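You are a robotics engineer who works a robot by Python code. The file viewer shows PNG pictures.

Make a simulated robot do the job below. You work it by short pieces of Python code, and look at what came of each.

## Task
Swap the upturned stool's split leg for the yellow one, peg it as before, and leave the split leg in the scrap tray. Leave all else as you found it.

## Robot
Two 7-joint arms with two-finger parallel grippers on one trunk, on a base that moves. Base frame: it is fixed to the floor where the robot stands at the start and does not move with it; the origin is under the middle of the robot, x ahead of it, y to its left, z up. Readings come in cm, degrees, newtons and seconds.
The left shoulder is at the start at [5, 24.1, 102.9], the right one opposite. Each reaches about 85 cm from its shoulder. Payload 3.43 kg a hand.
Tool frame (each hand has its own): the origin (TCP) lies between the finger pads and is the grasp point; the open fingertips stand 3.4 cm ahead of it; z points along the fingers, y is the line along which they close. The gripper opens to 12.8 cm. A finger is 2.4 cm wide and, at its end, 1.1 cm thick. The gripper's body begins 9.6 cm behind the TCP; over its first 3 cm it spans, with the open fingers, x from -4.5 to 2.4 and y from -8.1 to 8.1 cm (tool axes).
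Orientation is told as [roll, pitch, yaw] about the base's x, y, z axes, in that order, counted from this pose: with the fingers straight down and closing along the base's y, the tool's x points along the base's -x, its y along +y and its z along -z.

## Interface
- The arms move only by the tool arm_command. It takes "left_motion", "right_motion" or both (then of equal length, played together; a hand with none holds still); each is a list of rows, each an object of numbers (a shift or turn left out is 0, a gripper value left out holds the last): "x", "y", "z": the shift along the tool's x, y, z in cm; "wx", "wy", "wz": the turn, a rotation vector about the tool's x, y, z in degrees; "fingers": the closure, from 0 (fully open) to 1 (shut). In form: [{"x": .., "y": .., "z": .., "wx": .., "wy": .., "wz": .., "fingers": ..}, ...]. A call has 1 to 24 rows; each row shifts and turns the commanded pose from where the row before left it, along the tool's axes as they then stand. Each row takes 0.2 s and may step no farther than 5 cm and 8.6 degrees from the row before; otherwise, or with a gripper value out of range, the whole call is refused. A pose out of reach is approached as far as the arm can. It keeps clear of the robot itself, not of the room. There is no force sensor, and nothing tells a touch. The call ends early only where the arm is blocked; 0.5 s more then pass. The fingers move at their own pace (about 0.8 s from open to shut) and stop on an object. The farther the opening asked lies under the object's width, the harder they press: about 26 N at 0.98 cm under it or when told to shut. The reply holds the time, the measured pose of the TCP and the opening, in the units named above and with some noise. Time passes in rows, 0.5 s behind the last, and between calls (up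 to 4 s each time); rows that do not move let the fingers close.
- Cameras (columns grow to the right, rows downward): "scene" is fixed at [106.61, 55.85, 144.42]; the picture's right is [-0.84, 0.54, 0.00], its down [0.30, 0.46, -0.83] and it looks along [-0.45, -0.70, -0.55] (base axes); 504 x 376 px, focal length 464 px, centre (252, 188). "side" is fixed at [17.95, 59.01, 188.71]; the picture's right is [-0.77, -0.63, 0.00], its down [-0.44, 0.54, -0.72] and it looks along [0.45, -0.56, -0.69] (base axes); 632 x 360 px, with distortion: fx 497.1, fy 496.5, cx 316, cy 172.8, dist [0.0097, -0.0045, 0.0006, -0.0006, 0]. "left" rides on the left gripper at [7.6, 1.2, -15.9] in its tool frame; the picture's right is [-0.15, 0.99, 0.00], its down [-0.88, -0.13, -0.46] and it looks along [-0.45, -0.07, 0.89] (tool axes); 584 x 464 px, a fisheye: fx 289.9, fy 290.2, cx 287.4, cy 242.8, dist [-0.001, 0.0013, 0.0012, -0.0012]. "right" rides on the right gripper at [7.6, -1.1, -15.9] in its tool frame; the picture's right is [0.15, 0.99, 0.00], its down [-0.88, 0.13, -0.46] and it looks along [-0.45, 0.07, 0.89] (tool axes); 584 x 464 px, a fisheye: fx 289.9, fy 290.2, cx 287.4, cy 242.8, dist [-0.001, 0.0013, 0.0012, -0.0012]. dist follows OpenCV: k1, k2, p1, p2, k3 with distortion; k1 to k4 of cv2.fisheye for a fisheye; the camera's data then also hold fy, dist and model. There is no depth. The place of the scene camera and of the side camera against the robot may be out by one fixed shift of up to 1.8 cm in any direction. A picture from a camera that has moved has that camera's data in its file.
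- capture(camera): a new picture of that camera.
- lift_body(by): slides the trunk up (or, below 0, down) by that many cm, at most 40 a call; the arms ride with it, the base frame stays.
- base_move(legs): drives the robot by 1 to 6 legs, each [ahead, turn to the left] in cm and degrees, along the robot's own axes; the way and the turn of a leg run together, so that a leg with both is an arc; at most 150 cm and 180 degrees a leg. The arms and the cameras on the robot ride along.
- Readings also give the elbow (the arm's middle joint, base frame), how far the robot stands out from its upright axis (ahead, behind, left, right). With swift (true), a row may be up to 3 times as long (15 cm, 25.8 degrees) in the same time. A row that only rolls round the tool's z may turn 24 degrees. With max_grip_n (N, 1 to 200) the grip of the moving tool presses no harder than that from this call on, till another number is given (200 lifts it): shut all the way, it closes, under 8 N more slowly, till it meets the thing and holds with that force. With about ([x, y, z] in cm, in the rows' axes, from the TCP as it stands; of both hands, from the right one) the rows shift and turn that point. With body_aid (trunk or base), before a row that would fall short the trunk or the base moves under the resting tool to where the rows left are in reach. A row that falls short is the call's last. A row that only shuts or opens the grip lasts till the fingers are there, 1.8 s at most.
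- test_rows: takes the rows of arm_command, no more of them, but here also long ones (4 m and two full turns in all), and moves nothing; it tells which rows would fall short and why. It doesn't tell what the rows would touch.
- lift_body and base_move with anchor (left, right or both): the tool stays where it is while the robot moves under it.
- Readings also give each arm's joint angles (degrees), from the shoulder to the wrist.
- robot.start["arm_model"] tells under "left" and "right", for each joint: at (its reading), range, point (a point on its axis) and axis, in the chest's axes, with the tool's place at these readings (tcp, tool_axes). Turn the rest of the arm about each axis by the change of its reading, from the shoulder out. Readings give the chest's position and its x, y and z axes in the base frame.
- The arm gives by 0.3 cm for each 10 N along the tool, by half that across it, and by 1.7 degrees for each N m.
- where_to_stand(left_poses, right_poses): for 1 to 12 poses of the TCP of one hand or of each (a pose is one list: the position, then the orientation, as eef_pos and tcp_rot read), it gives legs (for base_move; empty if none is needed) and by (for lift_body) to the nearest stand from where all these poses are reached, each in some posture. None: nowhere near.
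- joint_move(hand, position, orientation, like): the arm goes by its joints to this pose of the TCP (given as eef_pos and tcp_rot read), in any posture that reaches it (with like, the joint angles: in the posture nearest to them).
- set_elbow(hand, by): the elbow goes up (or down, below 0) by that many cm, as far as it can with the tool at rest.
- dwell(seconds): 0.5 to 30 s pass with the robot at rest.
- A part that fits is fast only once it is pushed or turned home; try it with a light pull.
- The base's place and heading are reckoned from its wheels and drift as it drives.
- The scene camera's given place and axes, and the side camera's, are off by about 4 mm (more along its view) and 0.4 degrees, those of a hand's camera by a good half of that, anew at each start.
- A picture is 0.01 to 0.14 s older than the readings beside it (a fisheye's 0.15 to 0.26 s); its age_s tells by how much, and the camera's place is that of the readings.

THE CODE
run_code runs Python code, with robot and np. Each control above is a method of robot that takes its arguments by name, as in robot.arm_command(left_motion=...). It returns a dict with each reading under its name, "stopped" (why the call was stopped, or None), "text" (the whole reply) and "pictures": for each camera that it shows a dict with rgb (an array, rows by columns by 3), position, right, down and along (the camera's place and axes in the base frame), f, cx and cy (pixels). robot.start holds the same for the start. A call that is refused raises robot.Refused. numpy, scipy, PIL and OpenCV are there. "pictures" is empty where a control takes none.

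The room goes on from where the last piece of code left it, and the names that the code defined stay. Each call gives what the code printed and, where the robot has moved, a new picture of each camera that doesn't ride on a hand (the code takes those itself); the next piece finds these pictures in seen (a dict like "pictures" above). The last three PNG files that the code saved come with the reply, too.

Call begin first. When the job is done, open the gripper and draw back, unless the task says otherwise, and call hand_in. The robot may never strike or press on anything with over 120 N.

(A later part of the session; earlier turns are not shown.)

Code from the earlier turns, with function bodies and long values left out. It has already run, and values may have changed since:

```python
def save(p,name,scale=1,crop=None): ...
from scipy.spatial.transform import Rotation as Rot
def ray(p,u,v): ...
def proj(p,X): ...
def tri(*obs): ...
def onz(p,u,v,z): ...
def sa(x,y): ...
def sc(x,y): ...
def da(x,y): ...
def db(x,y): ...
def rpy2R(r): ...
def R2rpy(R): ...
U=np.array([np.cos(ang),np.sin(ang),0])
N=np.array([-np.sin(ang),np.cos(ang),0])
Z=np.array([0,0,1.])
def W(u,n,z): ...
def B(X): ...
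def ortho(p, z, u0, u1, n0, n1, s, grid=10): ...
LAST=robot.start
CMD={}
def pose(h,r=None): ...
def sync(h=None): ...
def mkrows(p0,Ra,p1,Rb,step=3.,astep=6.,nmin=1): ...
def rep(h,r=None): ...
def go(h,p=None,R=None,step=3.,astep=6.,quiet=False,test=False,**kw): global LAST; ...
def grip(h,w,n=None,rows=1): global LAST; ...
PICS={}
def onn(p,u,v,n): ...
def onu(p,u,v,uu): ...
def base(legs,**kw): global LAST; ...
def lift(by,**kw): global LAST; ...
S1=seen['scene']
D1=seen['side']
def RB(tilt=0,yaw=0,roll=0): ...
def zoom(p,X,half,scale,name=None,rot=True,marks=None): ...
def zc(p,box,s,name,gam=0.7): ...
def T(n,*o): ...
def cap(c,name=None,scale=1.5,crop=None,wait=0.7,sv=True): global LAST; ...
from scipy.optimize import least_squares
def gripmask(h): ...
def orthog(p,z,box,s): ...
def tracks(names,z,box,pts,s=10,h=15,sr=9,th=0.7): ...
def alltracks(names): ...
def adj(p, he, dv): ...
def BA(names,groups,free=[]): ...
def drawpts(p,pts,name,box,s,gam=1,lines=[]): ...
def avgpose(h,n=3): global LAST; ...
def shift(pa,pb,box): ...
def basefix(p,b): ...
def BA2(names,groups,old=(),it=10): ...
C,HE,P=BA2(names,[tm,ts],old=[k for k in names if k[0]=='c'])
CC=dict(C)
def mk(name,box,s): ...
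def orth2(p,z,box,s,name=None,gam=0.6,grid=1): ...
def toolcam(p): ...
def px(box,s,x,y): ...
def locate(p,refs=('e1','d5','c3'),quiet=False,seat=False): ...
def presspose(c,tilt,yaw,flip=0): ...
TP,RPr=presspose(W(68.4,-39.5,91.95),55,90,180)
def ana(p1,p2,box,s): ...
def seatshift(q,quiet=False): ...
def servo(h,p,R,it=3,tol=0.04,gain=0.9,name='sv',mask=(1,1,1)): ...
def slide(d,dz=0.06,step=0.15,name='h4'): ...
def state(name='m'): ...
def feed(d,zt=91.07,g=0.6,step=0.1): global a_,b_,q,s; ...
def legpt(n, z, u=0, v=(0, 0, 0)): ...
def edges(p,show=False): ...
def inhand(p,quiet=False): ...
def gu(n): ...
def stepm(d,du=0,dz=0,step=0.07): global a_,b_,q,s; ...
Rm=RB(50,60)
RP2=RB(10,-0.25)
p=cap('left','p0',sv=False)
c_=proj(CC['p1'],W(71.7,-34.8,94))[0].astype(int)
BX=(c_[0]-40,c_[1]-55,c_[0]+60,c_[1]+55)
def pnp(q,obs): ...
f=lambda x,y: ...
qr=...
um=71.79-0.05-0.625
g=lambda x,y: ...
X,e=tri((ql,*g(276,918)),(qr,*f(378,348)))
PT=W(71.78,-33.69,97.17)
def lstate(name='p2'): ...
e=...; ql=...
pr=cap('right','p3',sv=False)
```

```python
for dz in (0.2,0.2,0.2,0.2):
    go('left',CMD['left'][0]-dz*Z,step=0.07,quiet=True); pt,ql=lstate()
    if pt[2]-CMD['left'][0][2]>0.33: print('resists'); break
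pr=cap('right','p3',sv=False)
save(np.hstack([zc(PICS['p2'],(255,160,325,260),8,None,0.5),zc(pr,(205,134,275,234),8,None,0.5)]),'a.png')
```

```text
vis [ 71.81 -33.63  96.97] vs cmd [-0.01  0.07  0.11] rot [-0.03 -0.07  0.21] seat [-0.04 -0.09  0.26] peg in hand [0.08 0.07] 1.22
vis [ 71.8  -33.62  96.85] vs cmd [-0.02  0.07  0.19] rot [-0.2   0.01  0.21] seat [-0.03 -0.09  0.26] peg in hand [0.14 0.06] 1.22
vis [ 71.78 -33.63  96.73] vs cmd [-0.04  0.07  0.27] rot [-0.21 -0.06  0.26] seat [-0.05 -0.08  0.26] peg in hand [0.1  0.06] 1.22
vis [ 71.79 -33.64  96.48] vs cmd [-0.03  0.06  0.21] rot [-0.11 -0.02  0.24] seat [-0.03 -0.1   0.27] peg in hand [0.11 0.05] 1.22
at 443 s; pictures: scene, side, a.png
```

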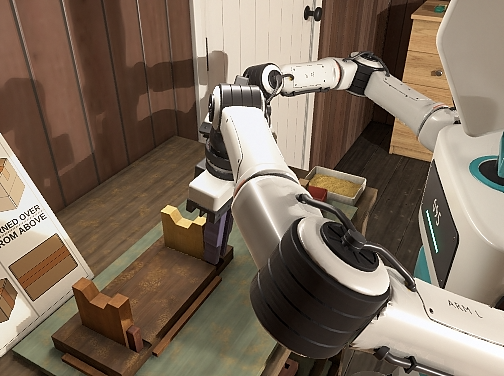

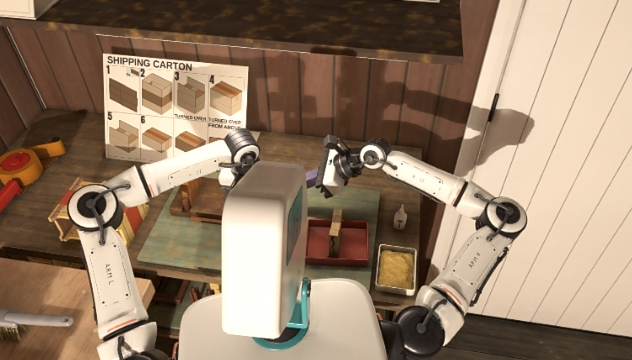

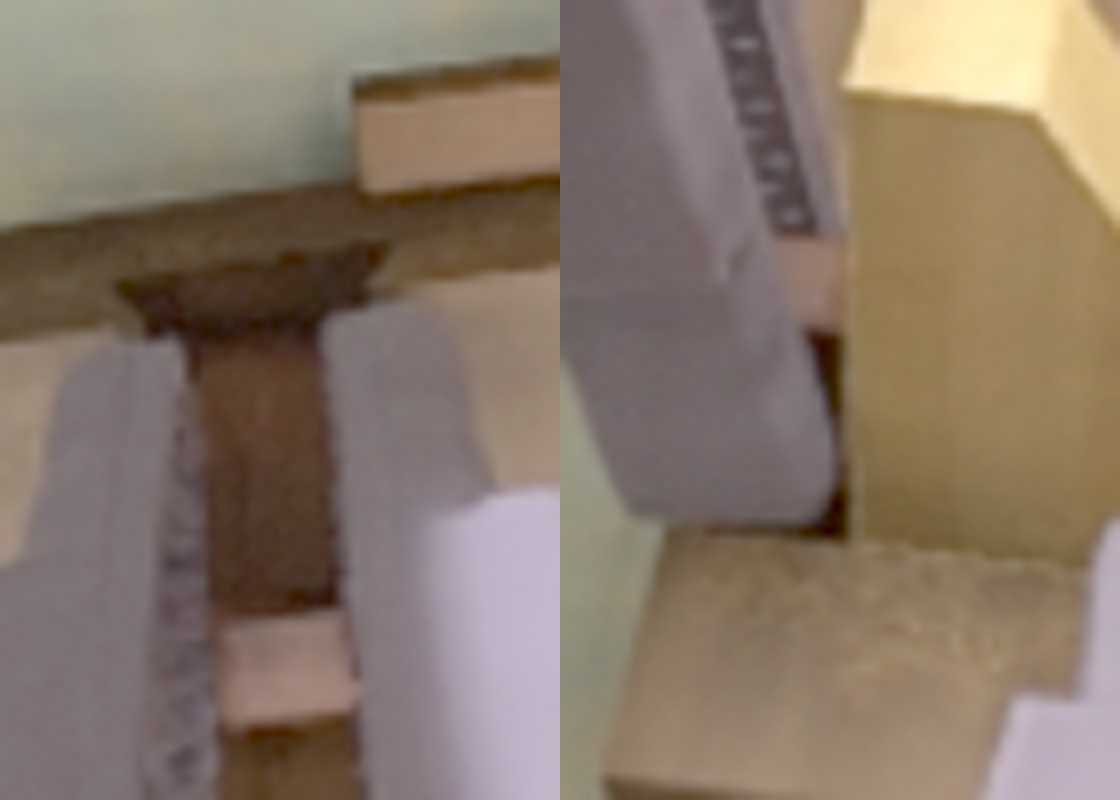

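```python
for i in range(8):
    go('left',CMD['left'][0]-0.2*Z,step=0.07,quiet=True); pt,ql=lstate()
    if pt[2]-CMD['left'][0][2]>0.75 or pt[2]<95.65: break
pr=cap('right','p3',sv=False)
save(np.hstack([zc(PICS['p2'],(255,160,325,260),7,None,0.5),zc(PICS['f2'],(255,160,325,260),7,None,0.5),zc(pr,(205,134,275,234),7,None,0.5)]),'a.png')
```

```text
vis [ 71.79 -33.63  96.43] vs cmd [-0.03  0.06  0.37] rot [-0.15 -0.01  0.23] seat [-0.03 -0.1   0.3 ] peg in hand [0.19 0.04] 1.22
vis [ 71.8  -33.62  96.35] vs cmd [-0.02  0.08  0.49] rot [-0.29  0.02  0.24] seat [-0.04 -0.1   0.3 ] peg in hand [0.17 0.05] 1.22
vis [ 71.79 -33.61  96.31] vs cmd [-0.03  0.09  0.64] rot [-0.37 -0.01  0.25] seat [-0.03 -0.09  0.29] peg in hand [0.19 0.01] 1.22
vis [ 71.78 -33.6   96.22] vs cmd [-0.04  0.09  0.76] rot [-0.48 -0.03  0.27] seat [-0.04 -0.09  0.31] peg in hand [0.16 0.04] 1.22
at 449 s; pictures: scene, side, a.png
```

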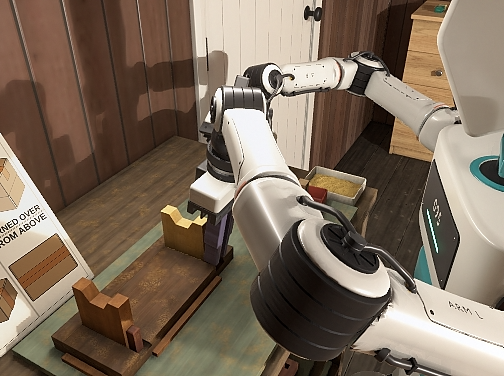

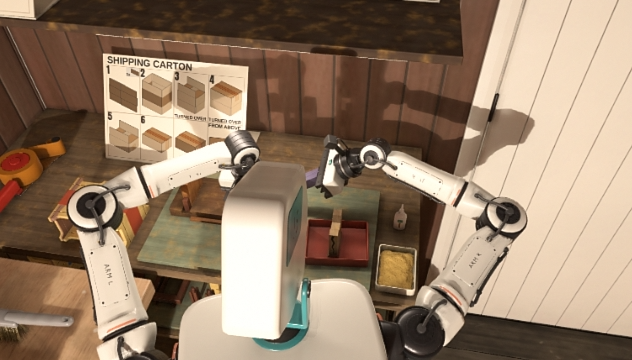

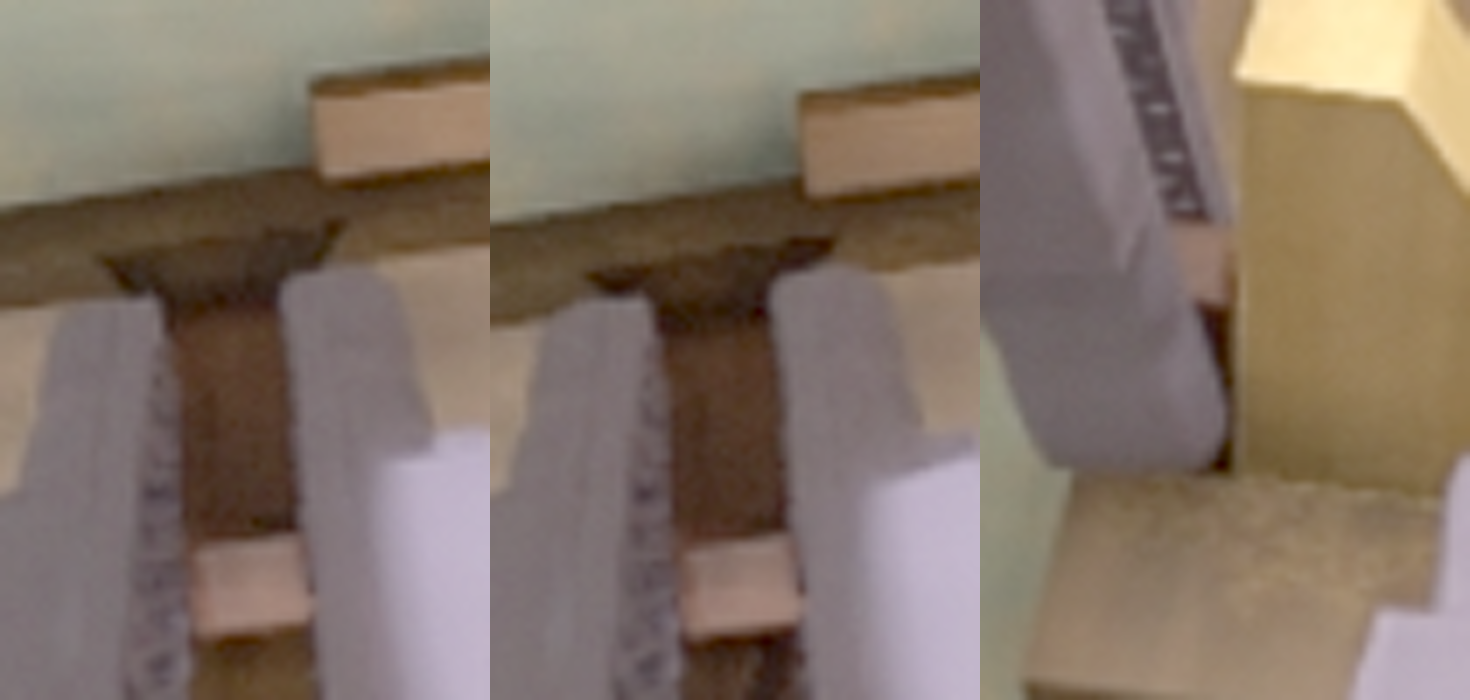

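```python
for i in range(8):
    go('left',CMD['left'][0]-0.17*Z,step=0.06,quiet=True); pt,ql=lstate()
    sh=shift(PICS['f2'],PICS['p2'],(281,232,300,254))
    if pt[2]-CMD['left'][0][2]>1.4 or pt[2]<95.75 or sh is None or abs(sh[1])>1.0: break
pr=cap('right','p3',sv=False)
save(np.hstack([zc(PICS['p2'],(255,160,325,260),7,None,0.5),zc(PICS['f2'],(255,160,325,260),7,None,0.5),zc(pr,(205,134,275,234),7,None,0.5)]),'a.png')
```

```text
vis [ 71.78 -33.66  96.11] vs cmd [-0.05  0.04  0.81] rot [-0.53 -0.09  0.3 ] seat [-0.05 -0.07  0.26] peg in hand [0.31 0.41] 1.22
vis [ 71.79 -33.66  95.76] vs cmd [-0.03  0.04  0.64] rot [-0.47 -0.02  0.27] seat [-0.03 -0.09  0.28] peg in hand [0.23 0.43] 1.22
vis [ 71.78 -33.64  95.73] vs cmd [-0.04  0.05  0.78] rot [-0.7  -0.1   0.34] seat [-0.03 -0.09  0.23] peg in hand [0.24 0.42] 1.22
at 454 s; pictures: scene, side, a.png
```

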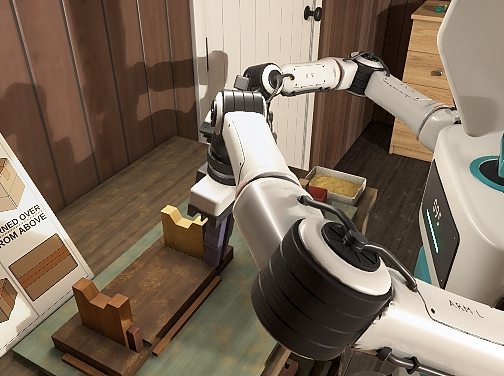

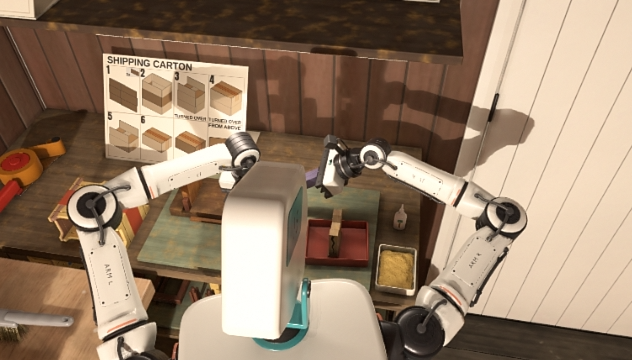

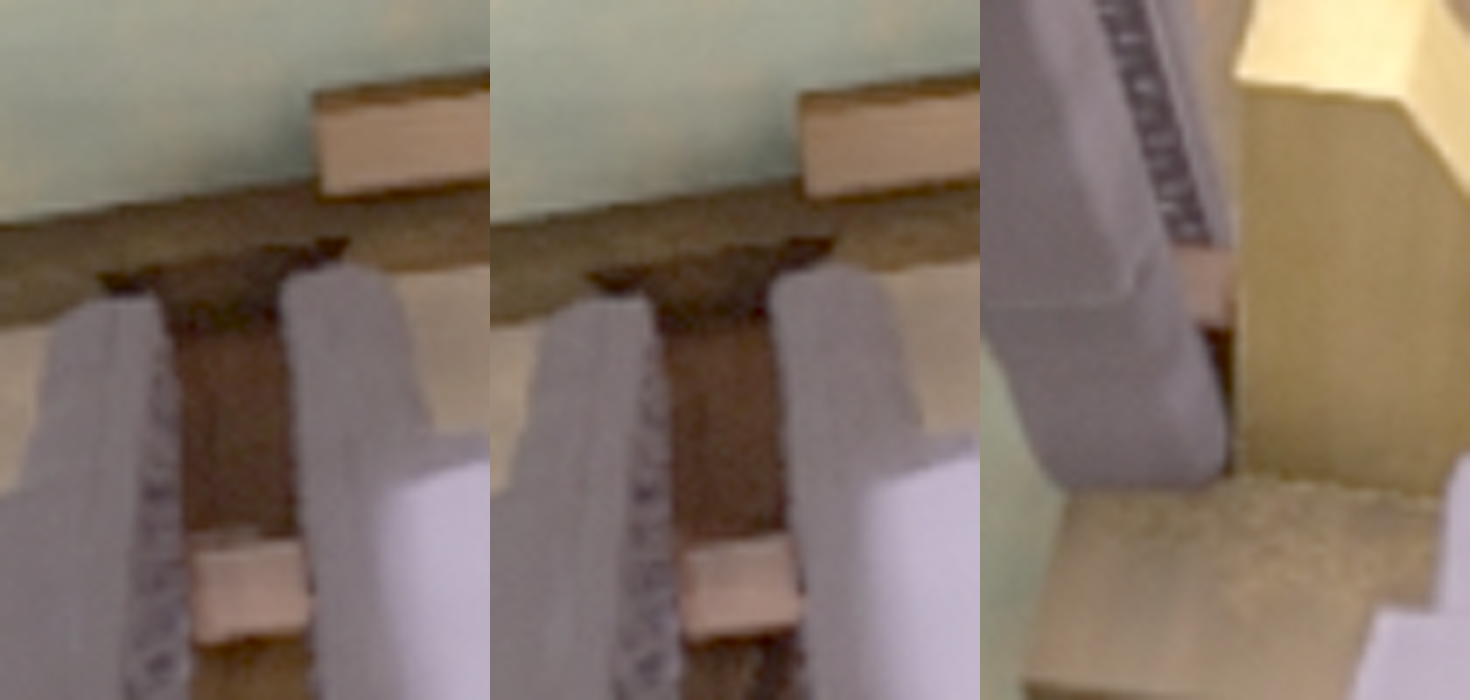

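```python
go('left',CMD['left'][0]-0.17*Z,step=0.06,quiet=True); pt,ql=lstate()
go('left',CMD['left'][0]*[1,1,0]+95.6*Z,step=0.15,quiet=True); pt,ql=lstate()
grip('left',2.2,rows=2); grip('left',3.2,rows=2)
pt,ql=lstate('p4')
save(np.hstack([zc(PICS['p4'],(250,160,330,260),8,None,0.5),zc(PICS['f1'],(250,160,330,260),8,None,0.5)]),'a.png')
go('left',CMD['left'][0]+W(0,0.8,4),step=0.6,quiet=True)
go('left',W(72,-31.5,103),step=1.5,quiet=True)
grip('left',12.8,rows=4)
go('right',W(57,-41,105),step=1.5)
```

```text
vis [ 71.77 -33.66  95.59] vs cmd [-0.05  0.04  0.81] rot [-0.8  -0.12  0.36] seat [-0.05 -0.08  0.27] peg in hand [0.25 1.34] 1.22
vis [ 71.79 -33.71  95.63] vs cmd [-0.04 -0.01  0.03] rot [-0.22 -0.01  0.26] seat [-0.02 -0.08  0.21] peg in hand [0.25 1.4 ] 1.22
left B [ 71.77 -33.61  95.54] err [-0.05  0.08 -0.06] rot err [-0.1  0.   0. ] w 2.17 J [120.2, 16.8, -99.6, 89.8, -69.3, 83.9, -127.4] elb [ 94. -10. 118.] stop None
left B [ 71.76 -33.59  95.53] err [-0.06  0.1  -0.07] rot err [-0.1  0.   0. ] w 3.19 J [120.2, 16.9, -99.6, 89.9, -69.3, 83.9, -127.4] elb [ 94. -10. 118.] stop None
vis [ 71.8  -33.66  95.6 ] vs cmd [-0.02  0.04 -0.  ] rot [-0.18  0.04  0.25] seat [-0.05 -0.1   0.36] peg in hand [0.01 1.14] 3.19
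left B [ 72.11 -31.29 103.05] err [0.11 0.21 0.05] rot err [-0.1  0.   0. ] w 12.79 J [126.7, 17.6, -95.1, 86.6, -63.3, 91.8, -129.0] elb [ 94.  -7. 121.] stop None
right B [ 57.17 -41.21 104.61] err [ 0.17 -0.21 -0.39] rot err [ 0.1  0.2 -0.2] w 0.03 J [107.1, 60.2, -84.5, 100.1, -50.1, 60.4, -32.2] elb [ 14. -26. 108.] stop None
at 467 s; pictures: scene, side, a.png
```

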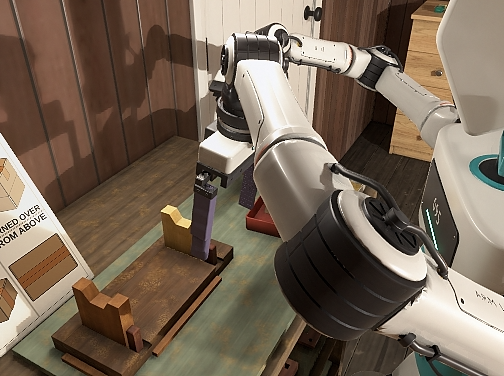

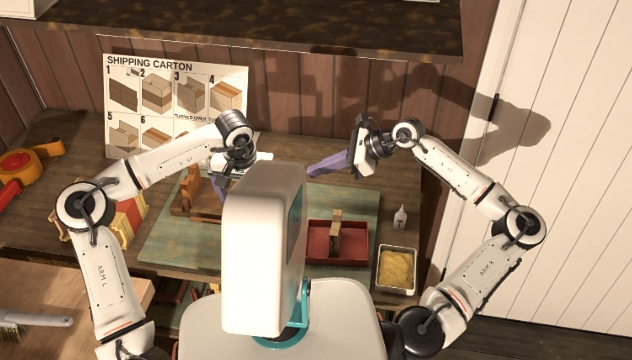

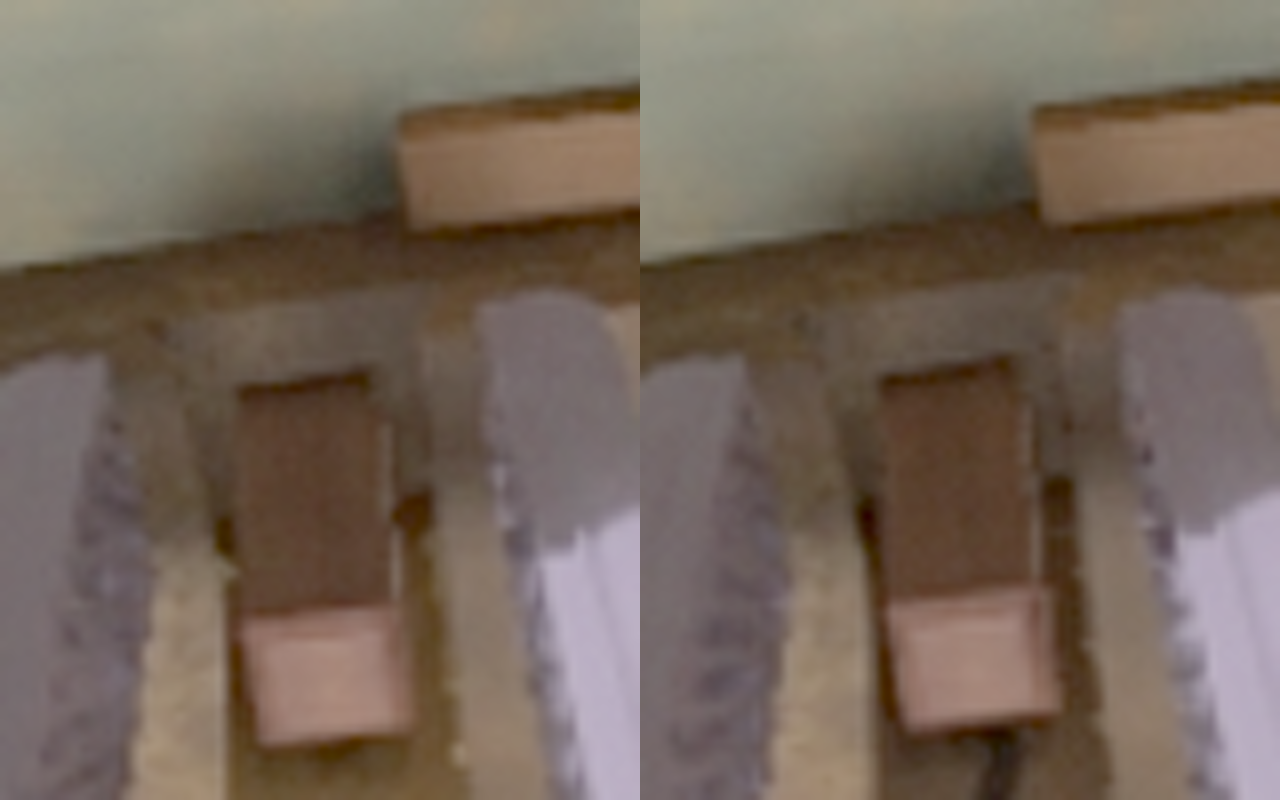

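```python
go('right',W(44,-38,107),step=2,quiet=True)
ims=[]
for nm,ref,qq,o,box in [('z0','e0',(75,-35,106),(20,-25,0),(195,110,285,200)),('z1','e2',(68,-37,105),(25,25,0),(275,90,365,180)),('z2','c5',(71.65,-33.9,99),(40,0,0),(235,110,325,200))]:
    if nm=='z2': go('left',W(71.6,-34,104),RB(*o),quiet=True)
    go('left',W(*qq),RB(*o),quiet=True); p=cap('left',nm,sv=False); CC[nm]=locate(p); seatshift(CC[nm])
    zc(p,box,10,nm+'.png',0.55)
```

```text
n 54 med 0.09 visTCP [ 74.98 -35.06 106.05] vs read [ 0.06 -0.06  0.03] vs cmd [-0.02 -0.06  0.05] rot vs cmd [-0.03 -0.17  0.11]
seat shift at mouth du,dn,dyaw [-0.046 -0.089  0.239] n 47 med 0.009
n 95 med 0.07 visTCP [ 67.99 -37.01 104.91] vs read [-0.03  0.01  0.09] vs cmd [-0.01 -0.01 -0.09] rot vs cmd [ 0.08 -0.11 -0.15]
seat shift at mouth du,dn,dyaw [-0.044 -0.058  0.246] n 22 med 0.01
n 61 med 0.14 visTCP [ 71.72 -33.84  98.95] vs read [ 0.05 -0.02  0.04] vs cmd [ 0.07  0.06 -0.05] rot vs cmd [-0.   -0.06 -0.03]
seat shift at mouth du,dn,dyaw [-0.048 -0.068  0.228] n 36 med 0.013
at 477 s; pictures: scene, side, z0.png, z1.png, z2.png
```

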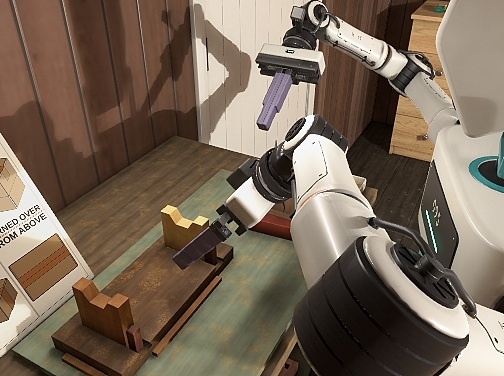

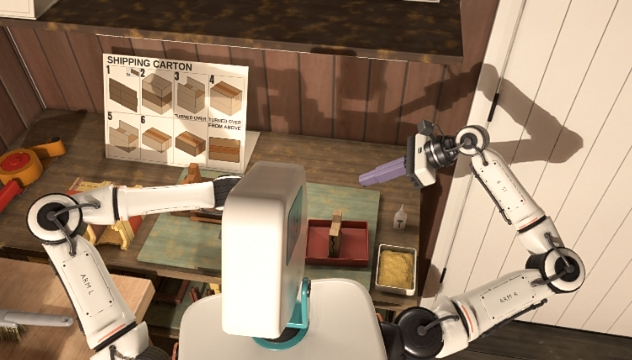

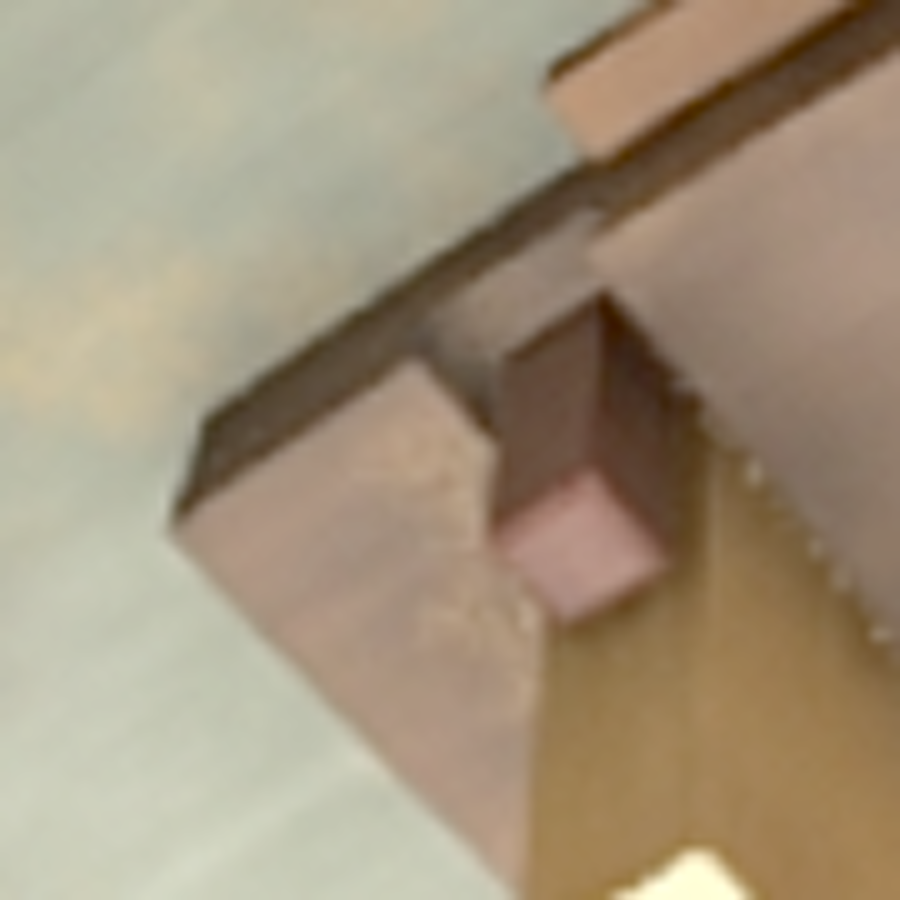

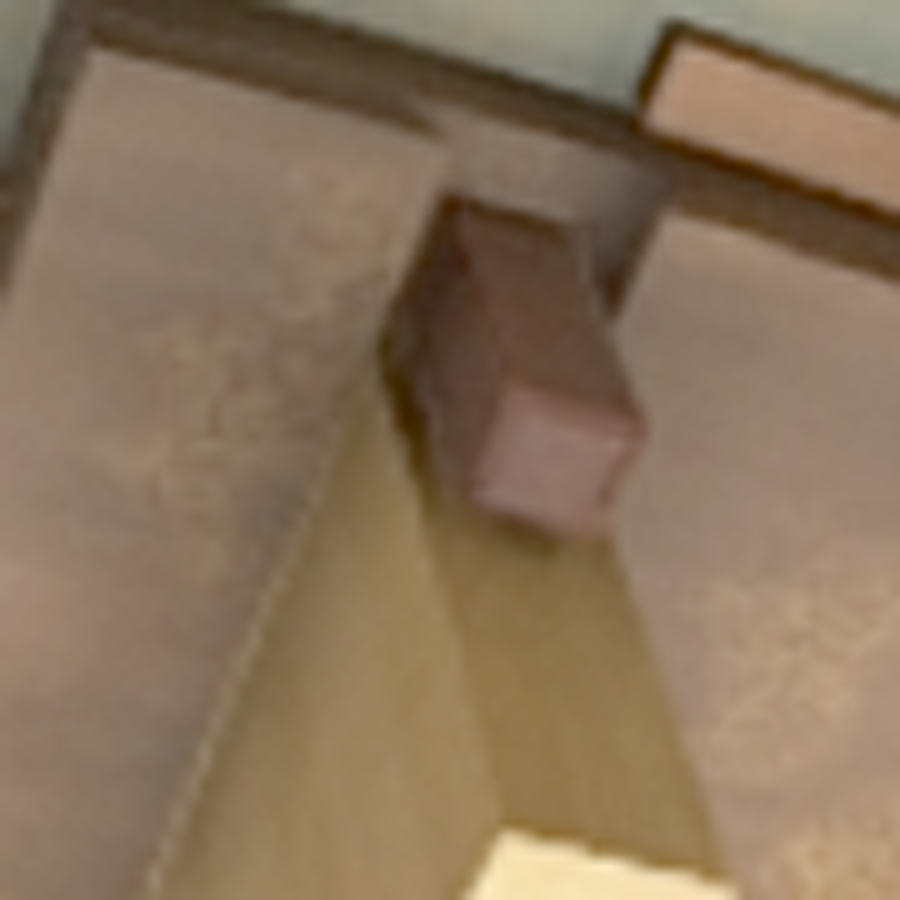

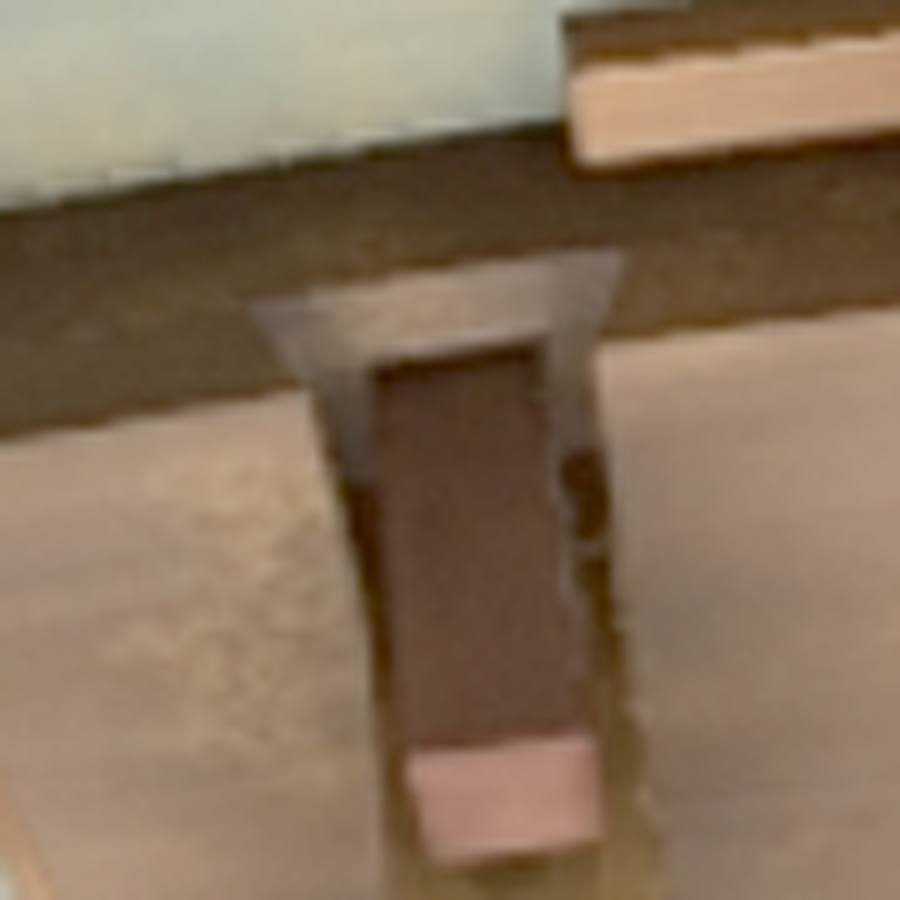

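```python
a=mk('z2',(235,110),10);b=mk('z1',(275,90),10);c=mk('z0',(195,110),10)
T('peg top f-u (was 94.70)',a(405,752),b(510,380),c(490,534))
T('peg top f+u (was 94.68)',a(592,730),b(648,421),c(594,462))
T('peg top b-u (was 94.87)',a(430,866),b(466,500),c(559,626))
T('peg top b+u (was 94.85)',a(602,842),b(595,542),c(670,566))
go('left',W(72,-29,106),RB(25,0),step=1.5,quiet=True)
go('left',W(82,-17,111),RB(15,10),step=2.5)
Rm=RB(50,60)
go('right',W(43,-32,109),Rm@Rot.from_euler('z',180,degrees=True).as_matrix(),quiet=True)
go('right',None,Rm@Rot.from_euler('z',90,degrees=True).as_matrix(),astep=8,quiet=True)
go('right',None,Rm,astep=8,quiet=True)
go('right',W(45,-24,110),RB(15,15))
grip('right',12.8,n=200,rows=5)
cap('right','fin_r',1.5); cap('left','fin_l',1.5)
```

```text
peg top f-u (was 94.70) [ 71.07 -34.26  94.61] [0.02, 0.03, 0.02]
peg top f+u (was 94.68) [ 72.37 -34.22  94.67] [0.03, 0.03, 0.03]
peg top b-u (was 94.87) [ 71.07 -35.37  94.86] [0.03, 0.03, 0.03]
peg top b+u (was 94.85) [ 72.33 -35.47  94.83] [0.02, 0.02, 0.02]
left B [ 81.99 -16.97 111.13] err [-0.01  0.03  0.13] rot err [-0.1 -0.  -0. ] w 12.79 J [143.4, 43.9, -90.5, 107.9, -53.8, 103.4, -118.9] elb [103.   6. 122.] stop None
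right B [ 45.21 -24.34 109.74] err [ 0.21 -0.34 -0.26] rot err [-0.2  0.2  0.2] w 0.03 J [141.3, 49.7, -82.2, 117.4, -51.4, 109.5, -101.3] elb [ 17. -22. 120.] stop None
right B [ 45.22 -24.32 109.75] err [ 0.22 -0.32 -0.25] rot err [-0.1  0.4  0.1] w 12.8 J [141.2, 49.6, -82.2, 117.3, -51.4, 109.6, -101.2] elb [ 17. -22. 120.] stop None
at 493 s; pictures: scene, side, fin_r.png, fin_l.png
```

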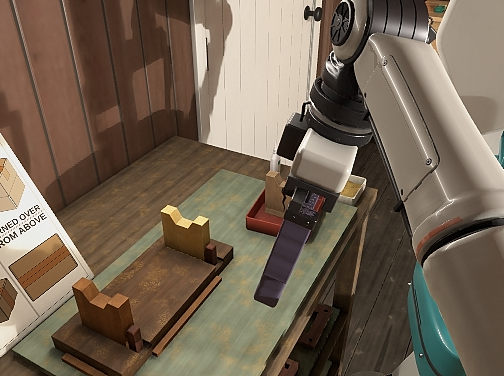

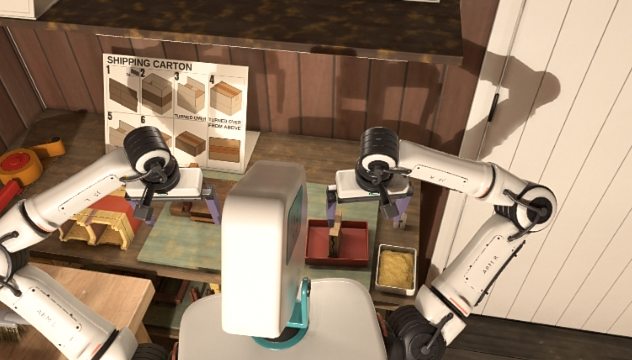

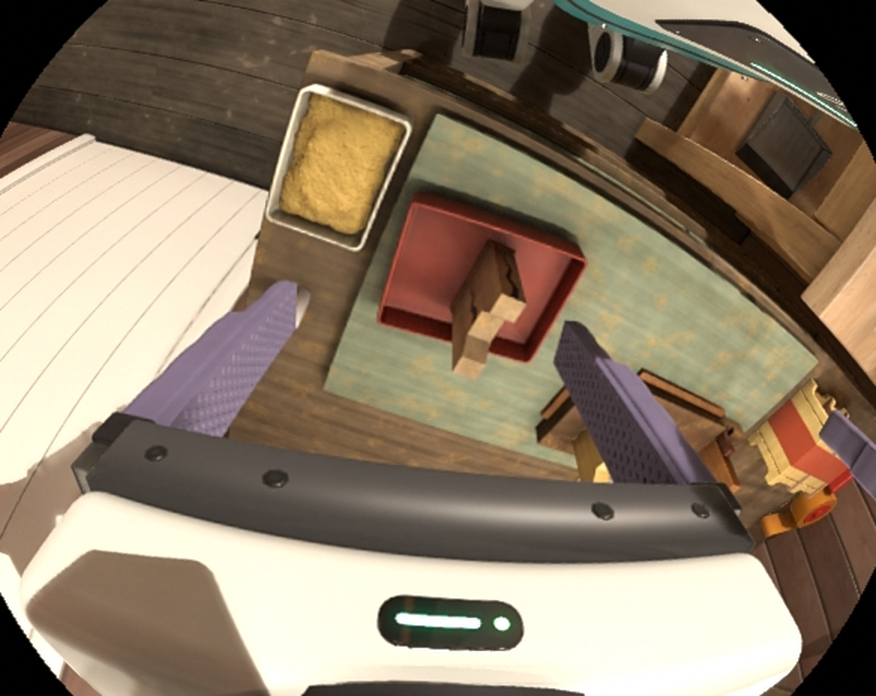

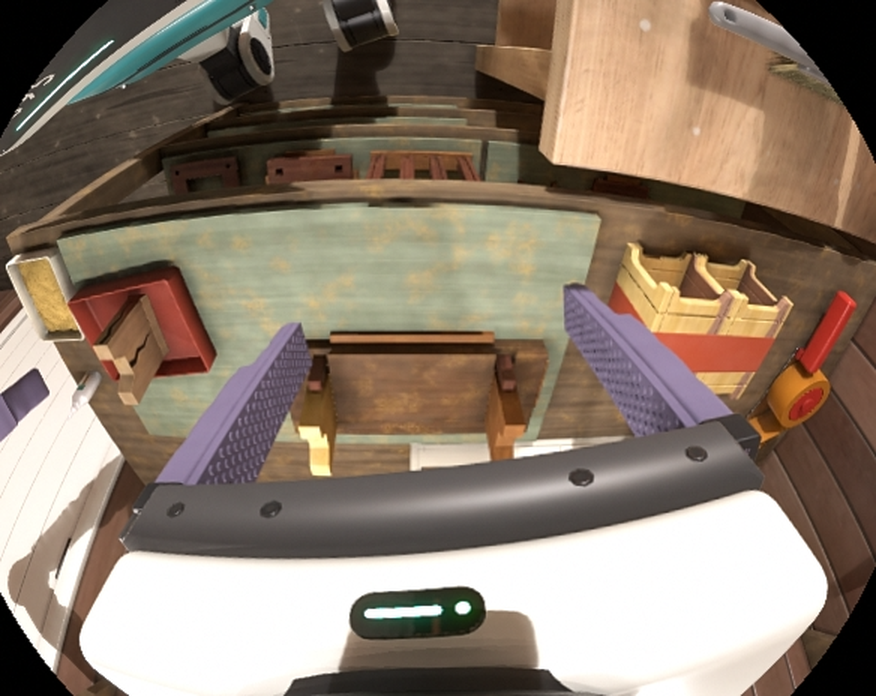

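```python
base([[-18,0]])
robot.dwell(seconds=2)
sF=cap('scene'); dF=cap('side')
save(np.hstack([zc(S1,(0,90,400,376),2,None,1),zc(sF,(0,90,400,376),2,None,1)]),'a.png')
save(np.vstack([zc(D1,(0,40,470,320),2,None,1),zc(dF,(0,40,470,320),2,None,1)]),'b.png')
```

```text
base [29.49, 47.36, -42.0] B [48.94 26.78  0.  ] hd -71.4 None [37.3, 28.0, 50.0, 52.7] chest [ 49.14  27.15 103.05]
at 498 s; pictures: scene, side, a.png, b.png
```

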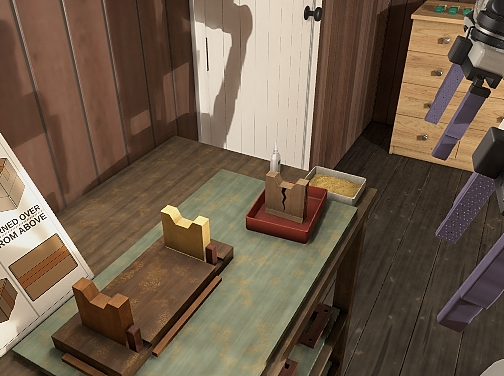

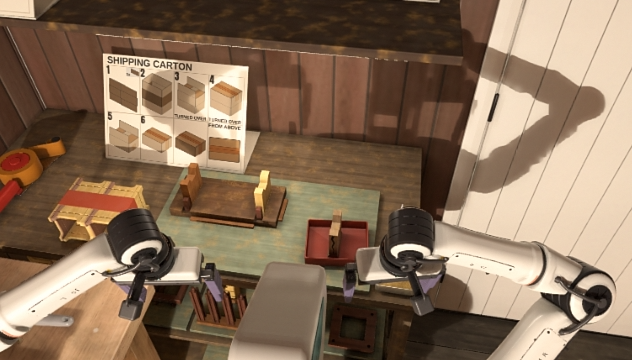

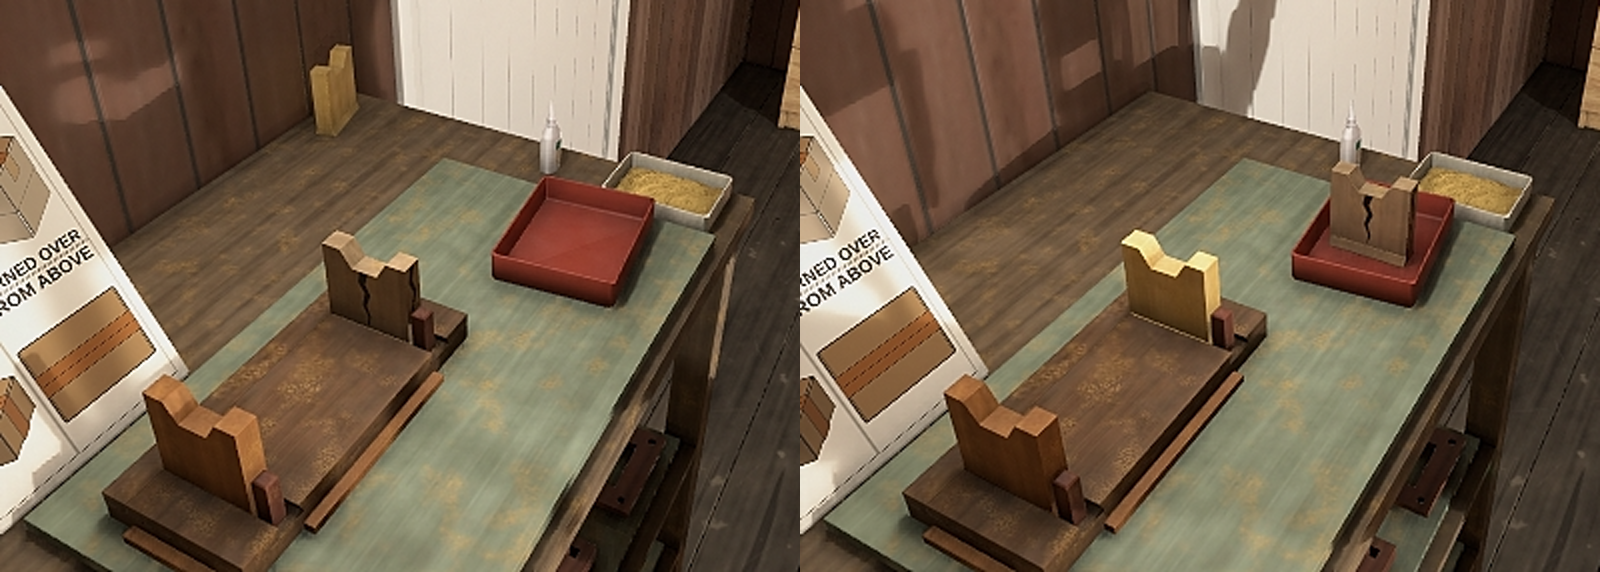

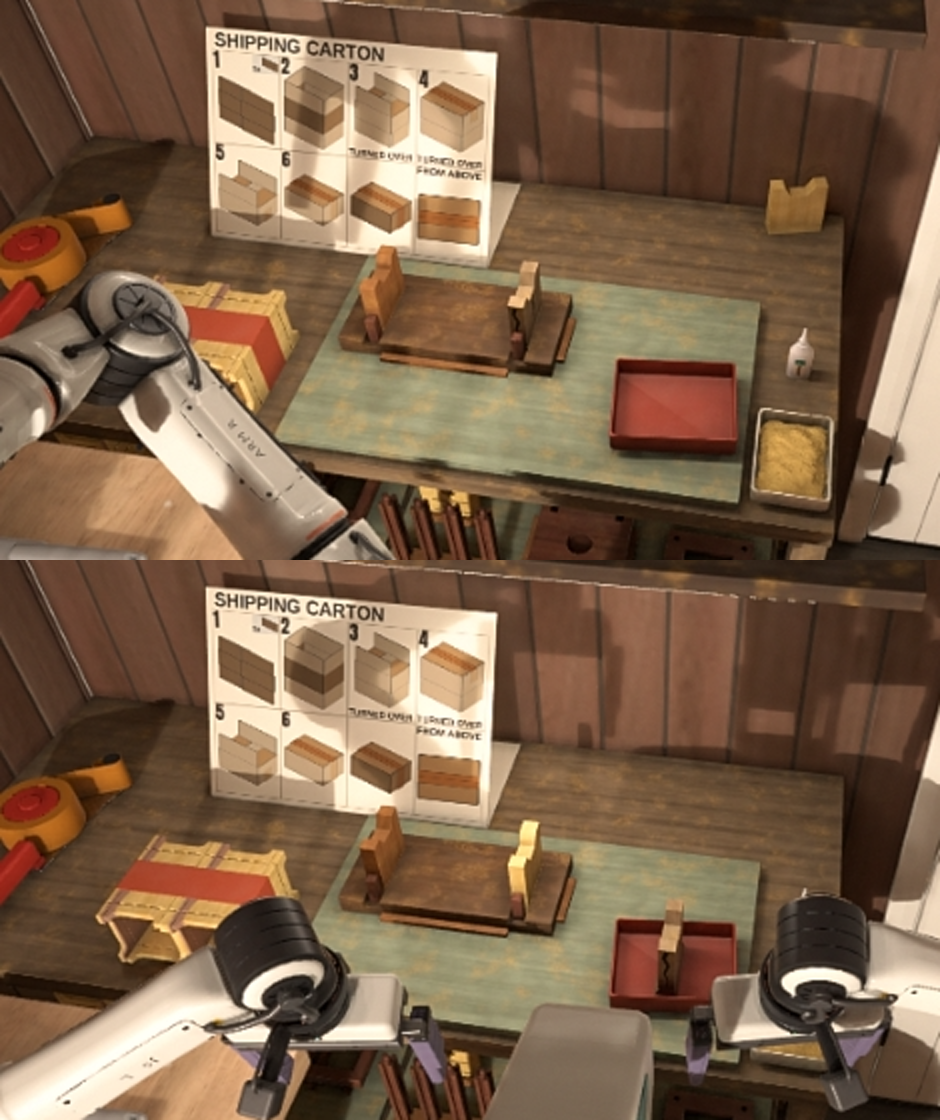

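Request:
hand_in()

```text
Handed in.
```

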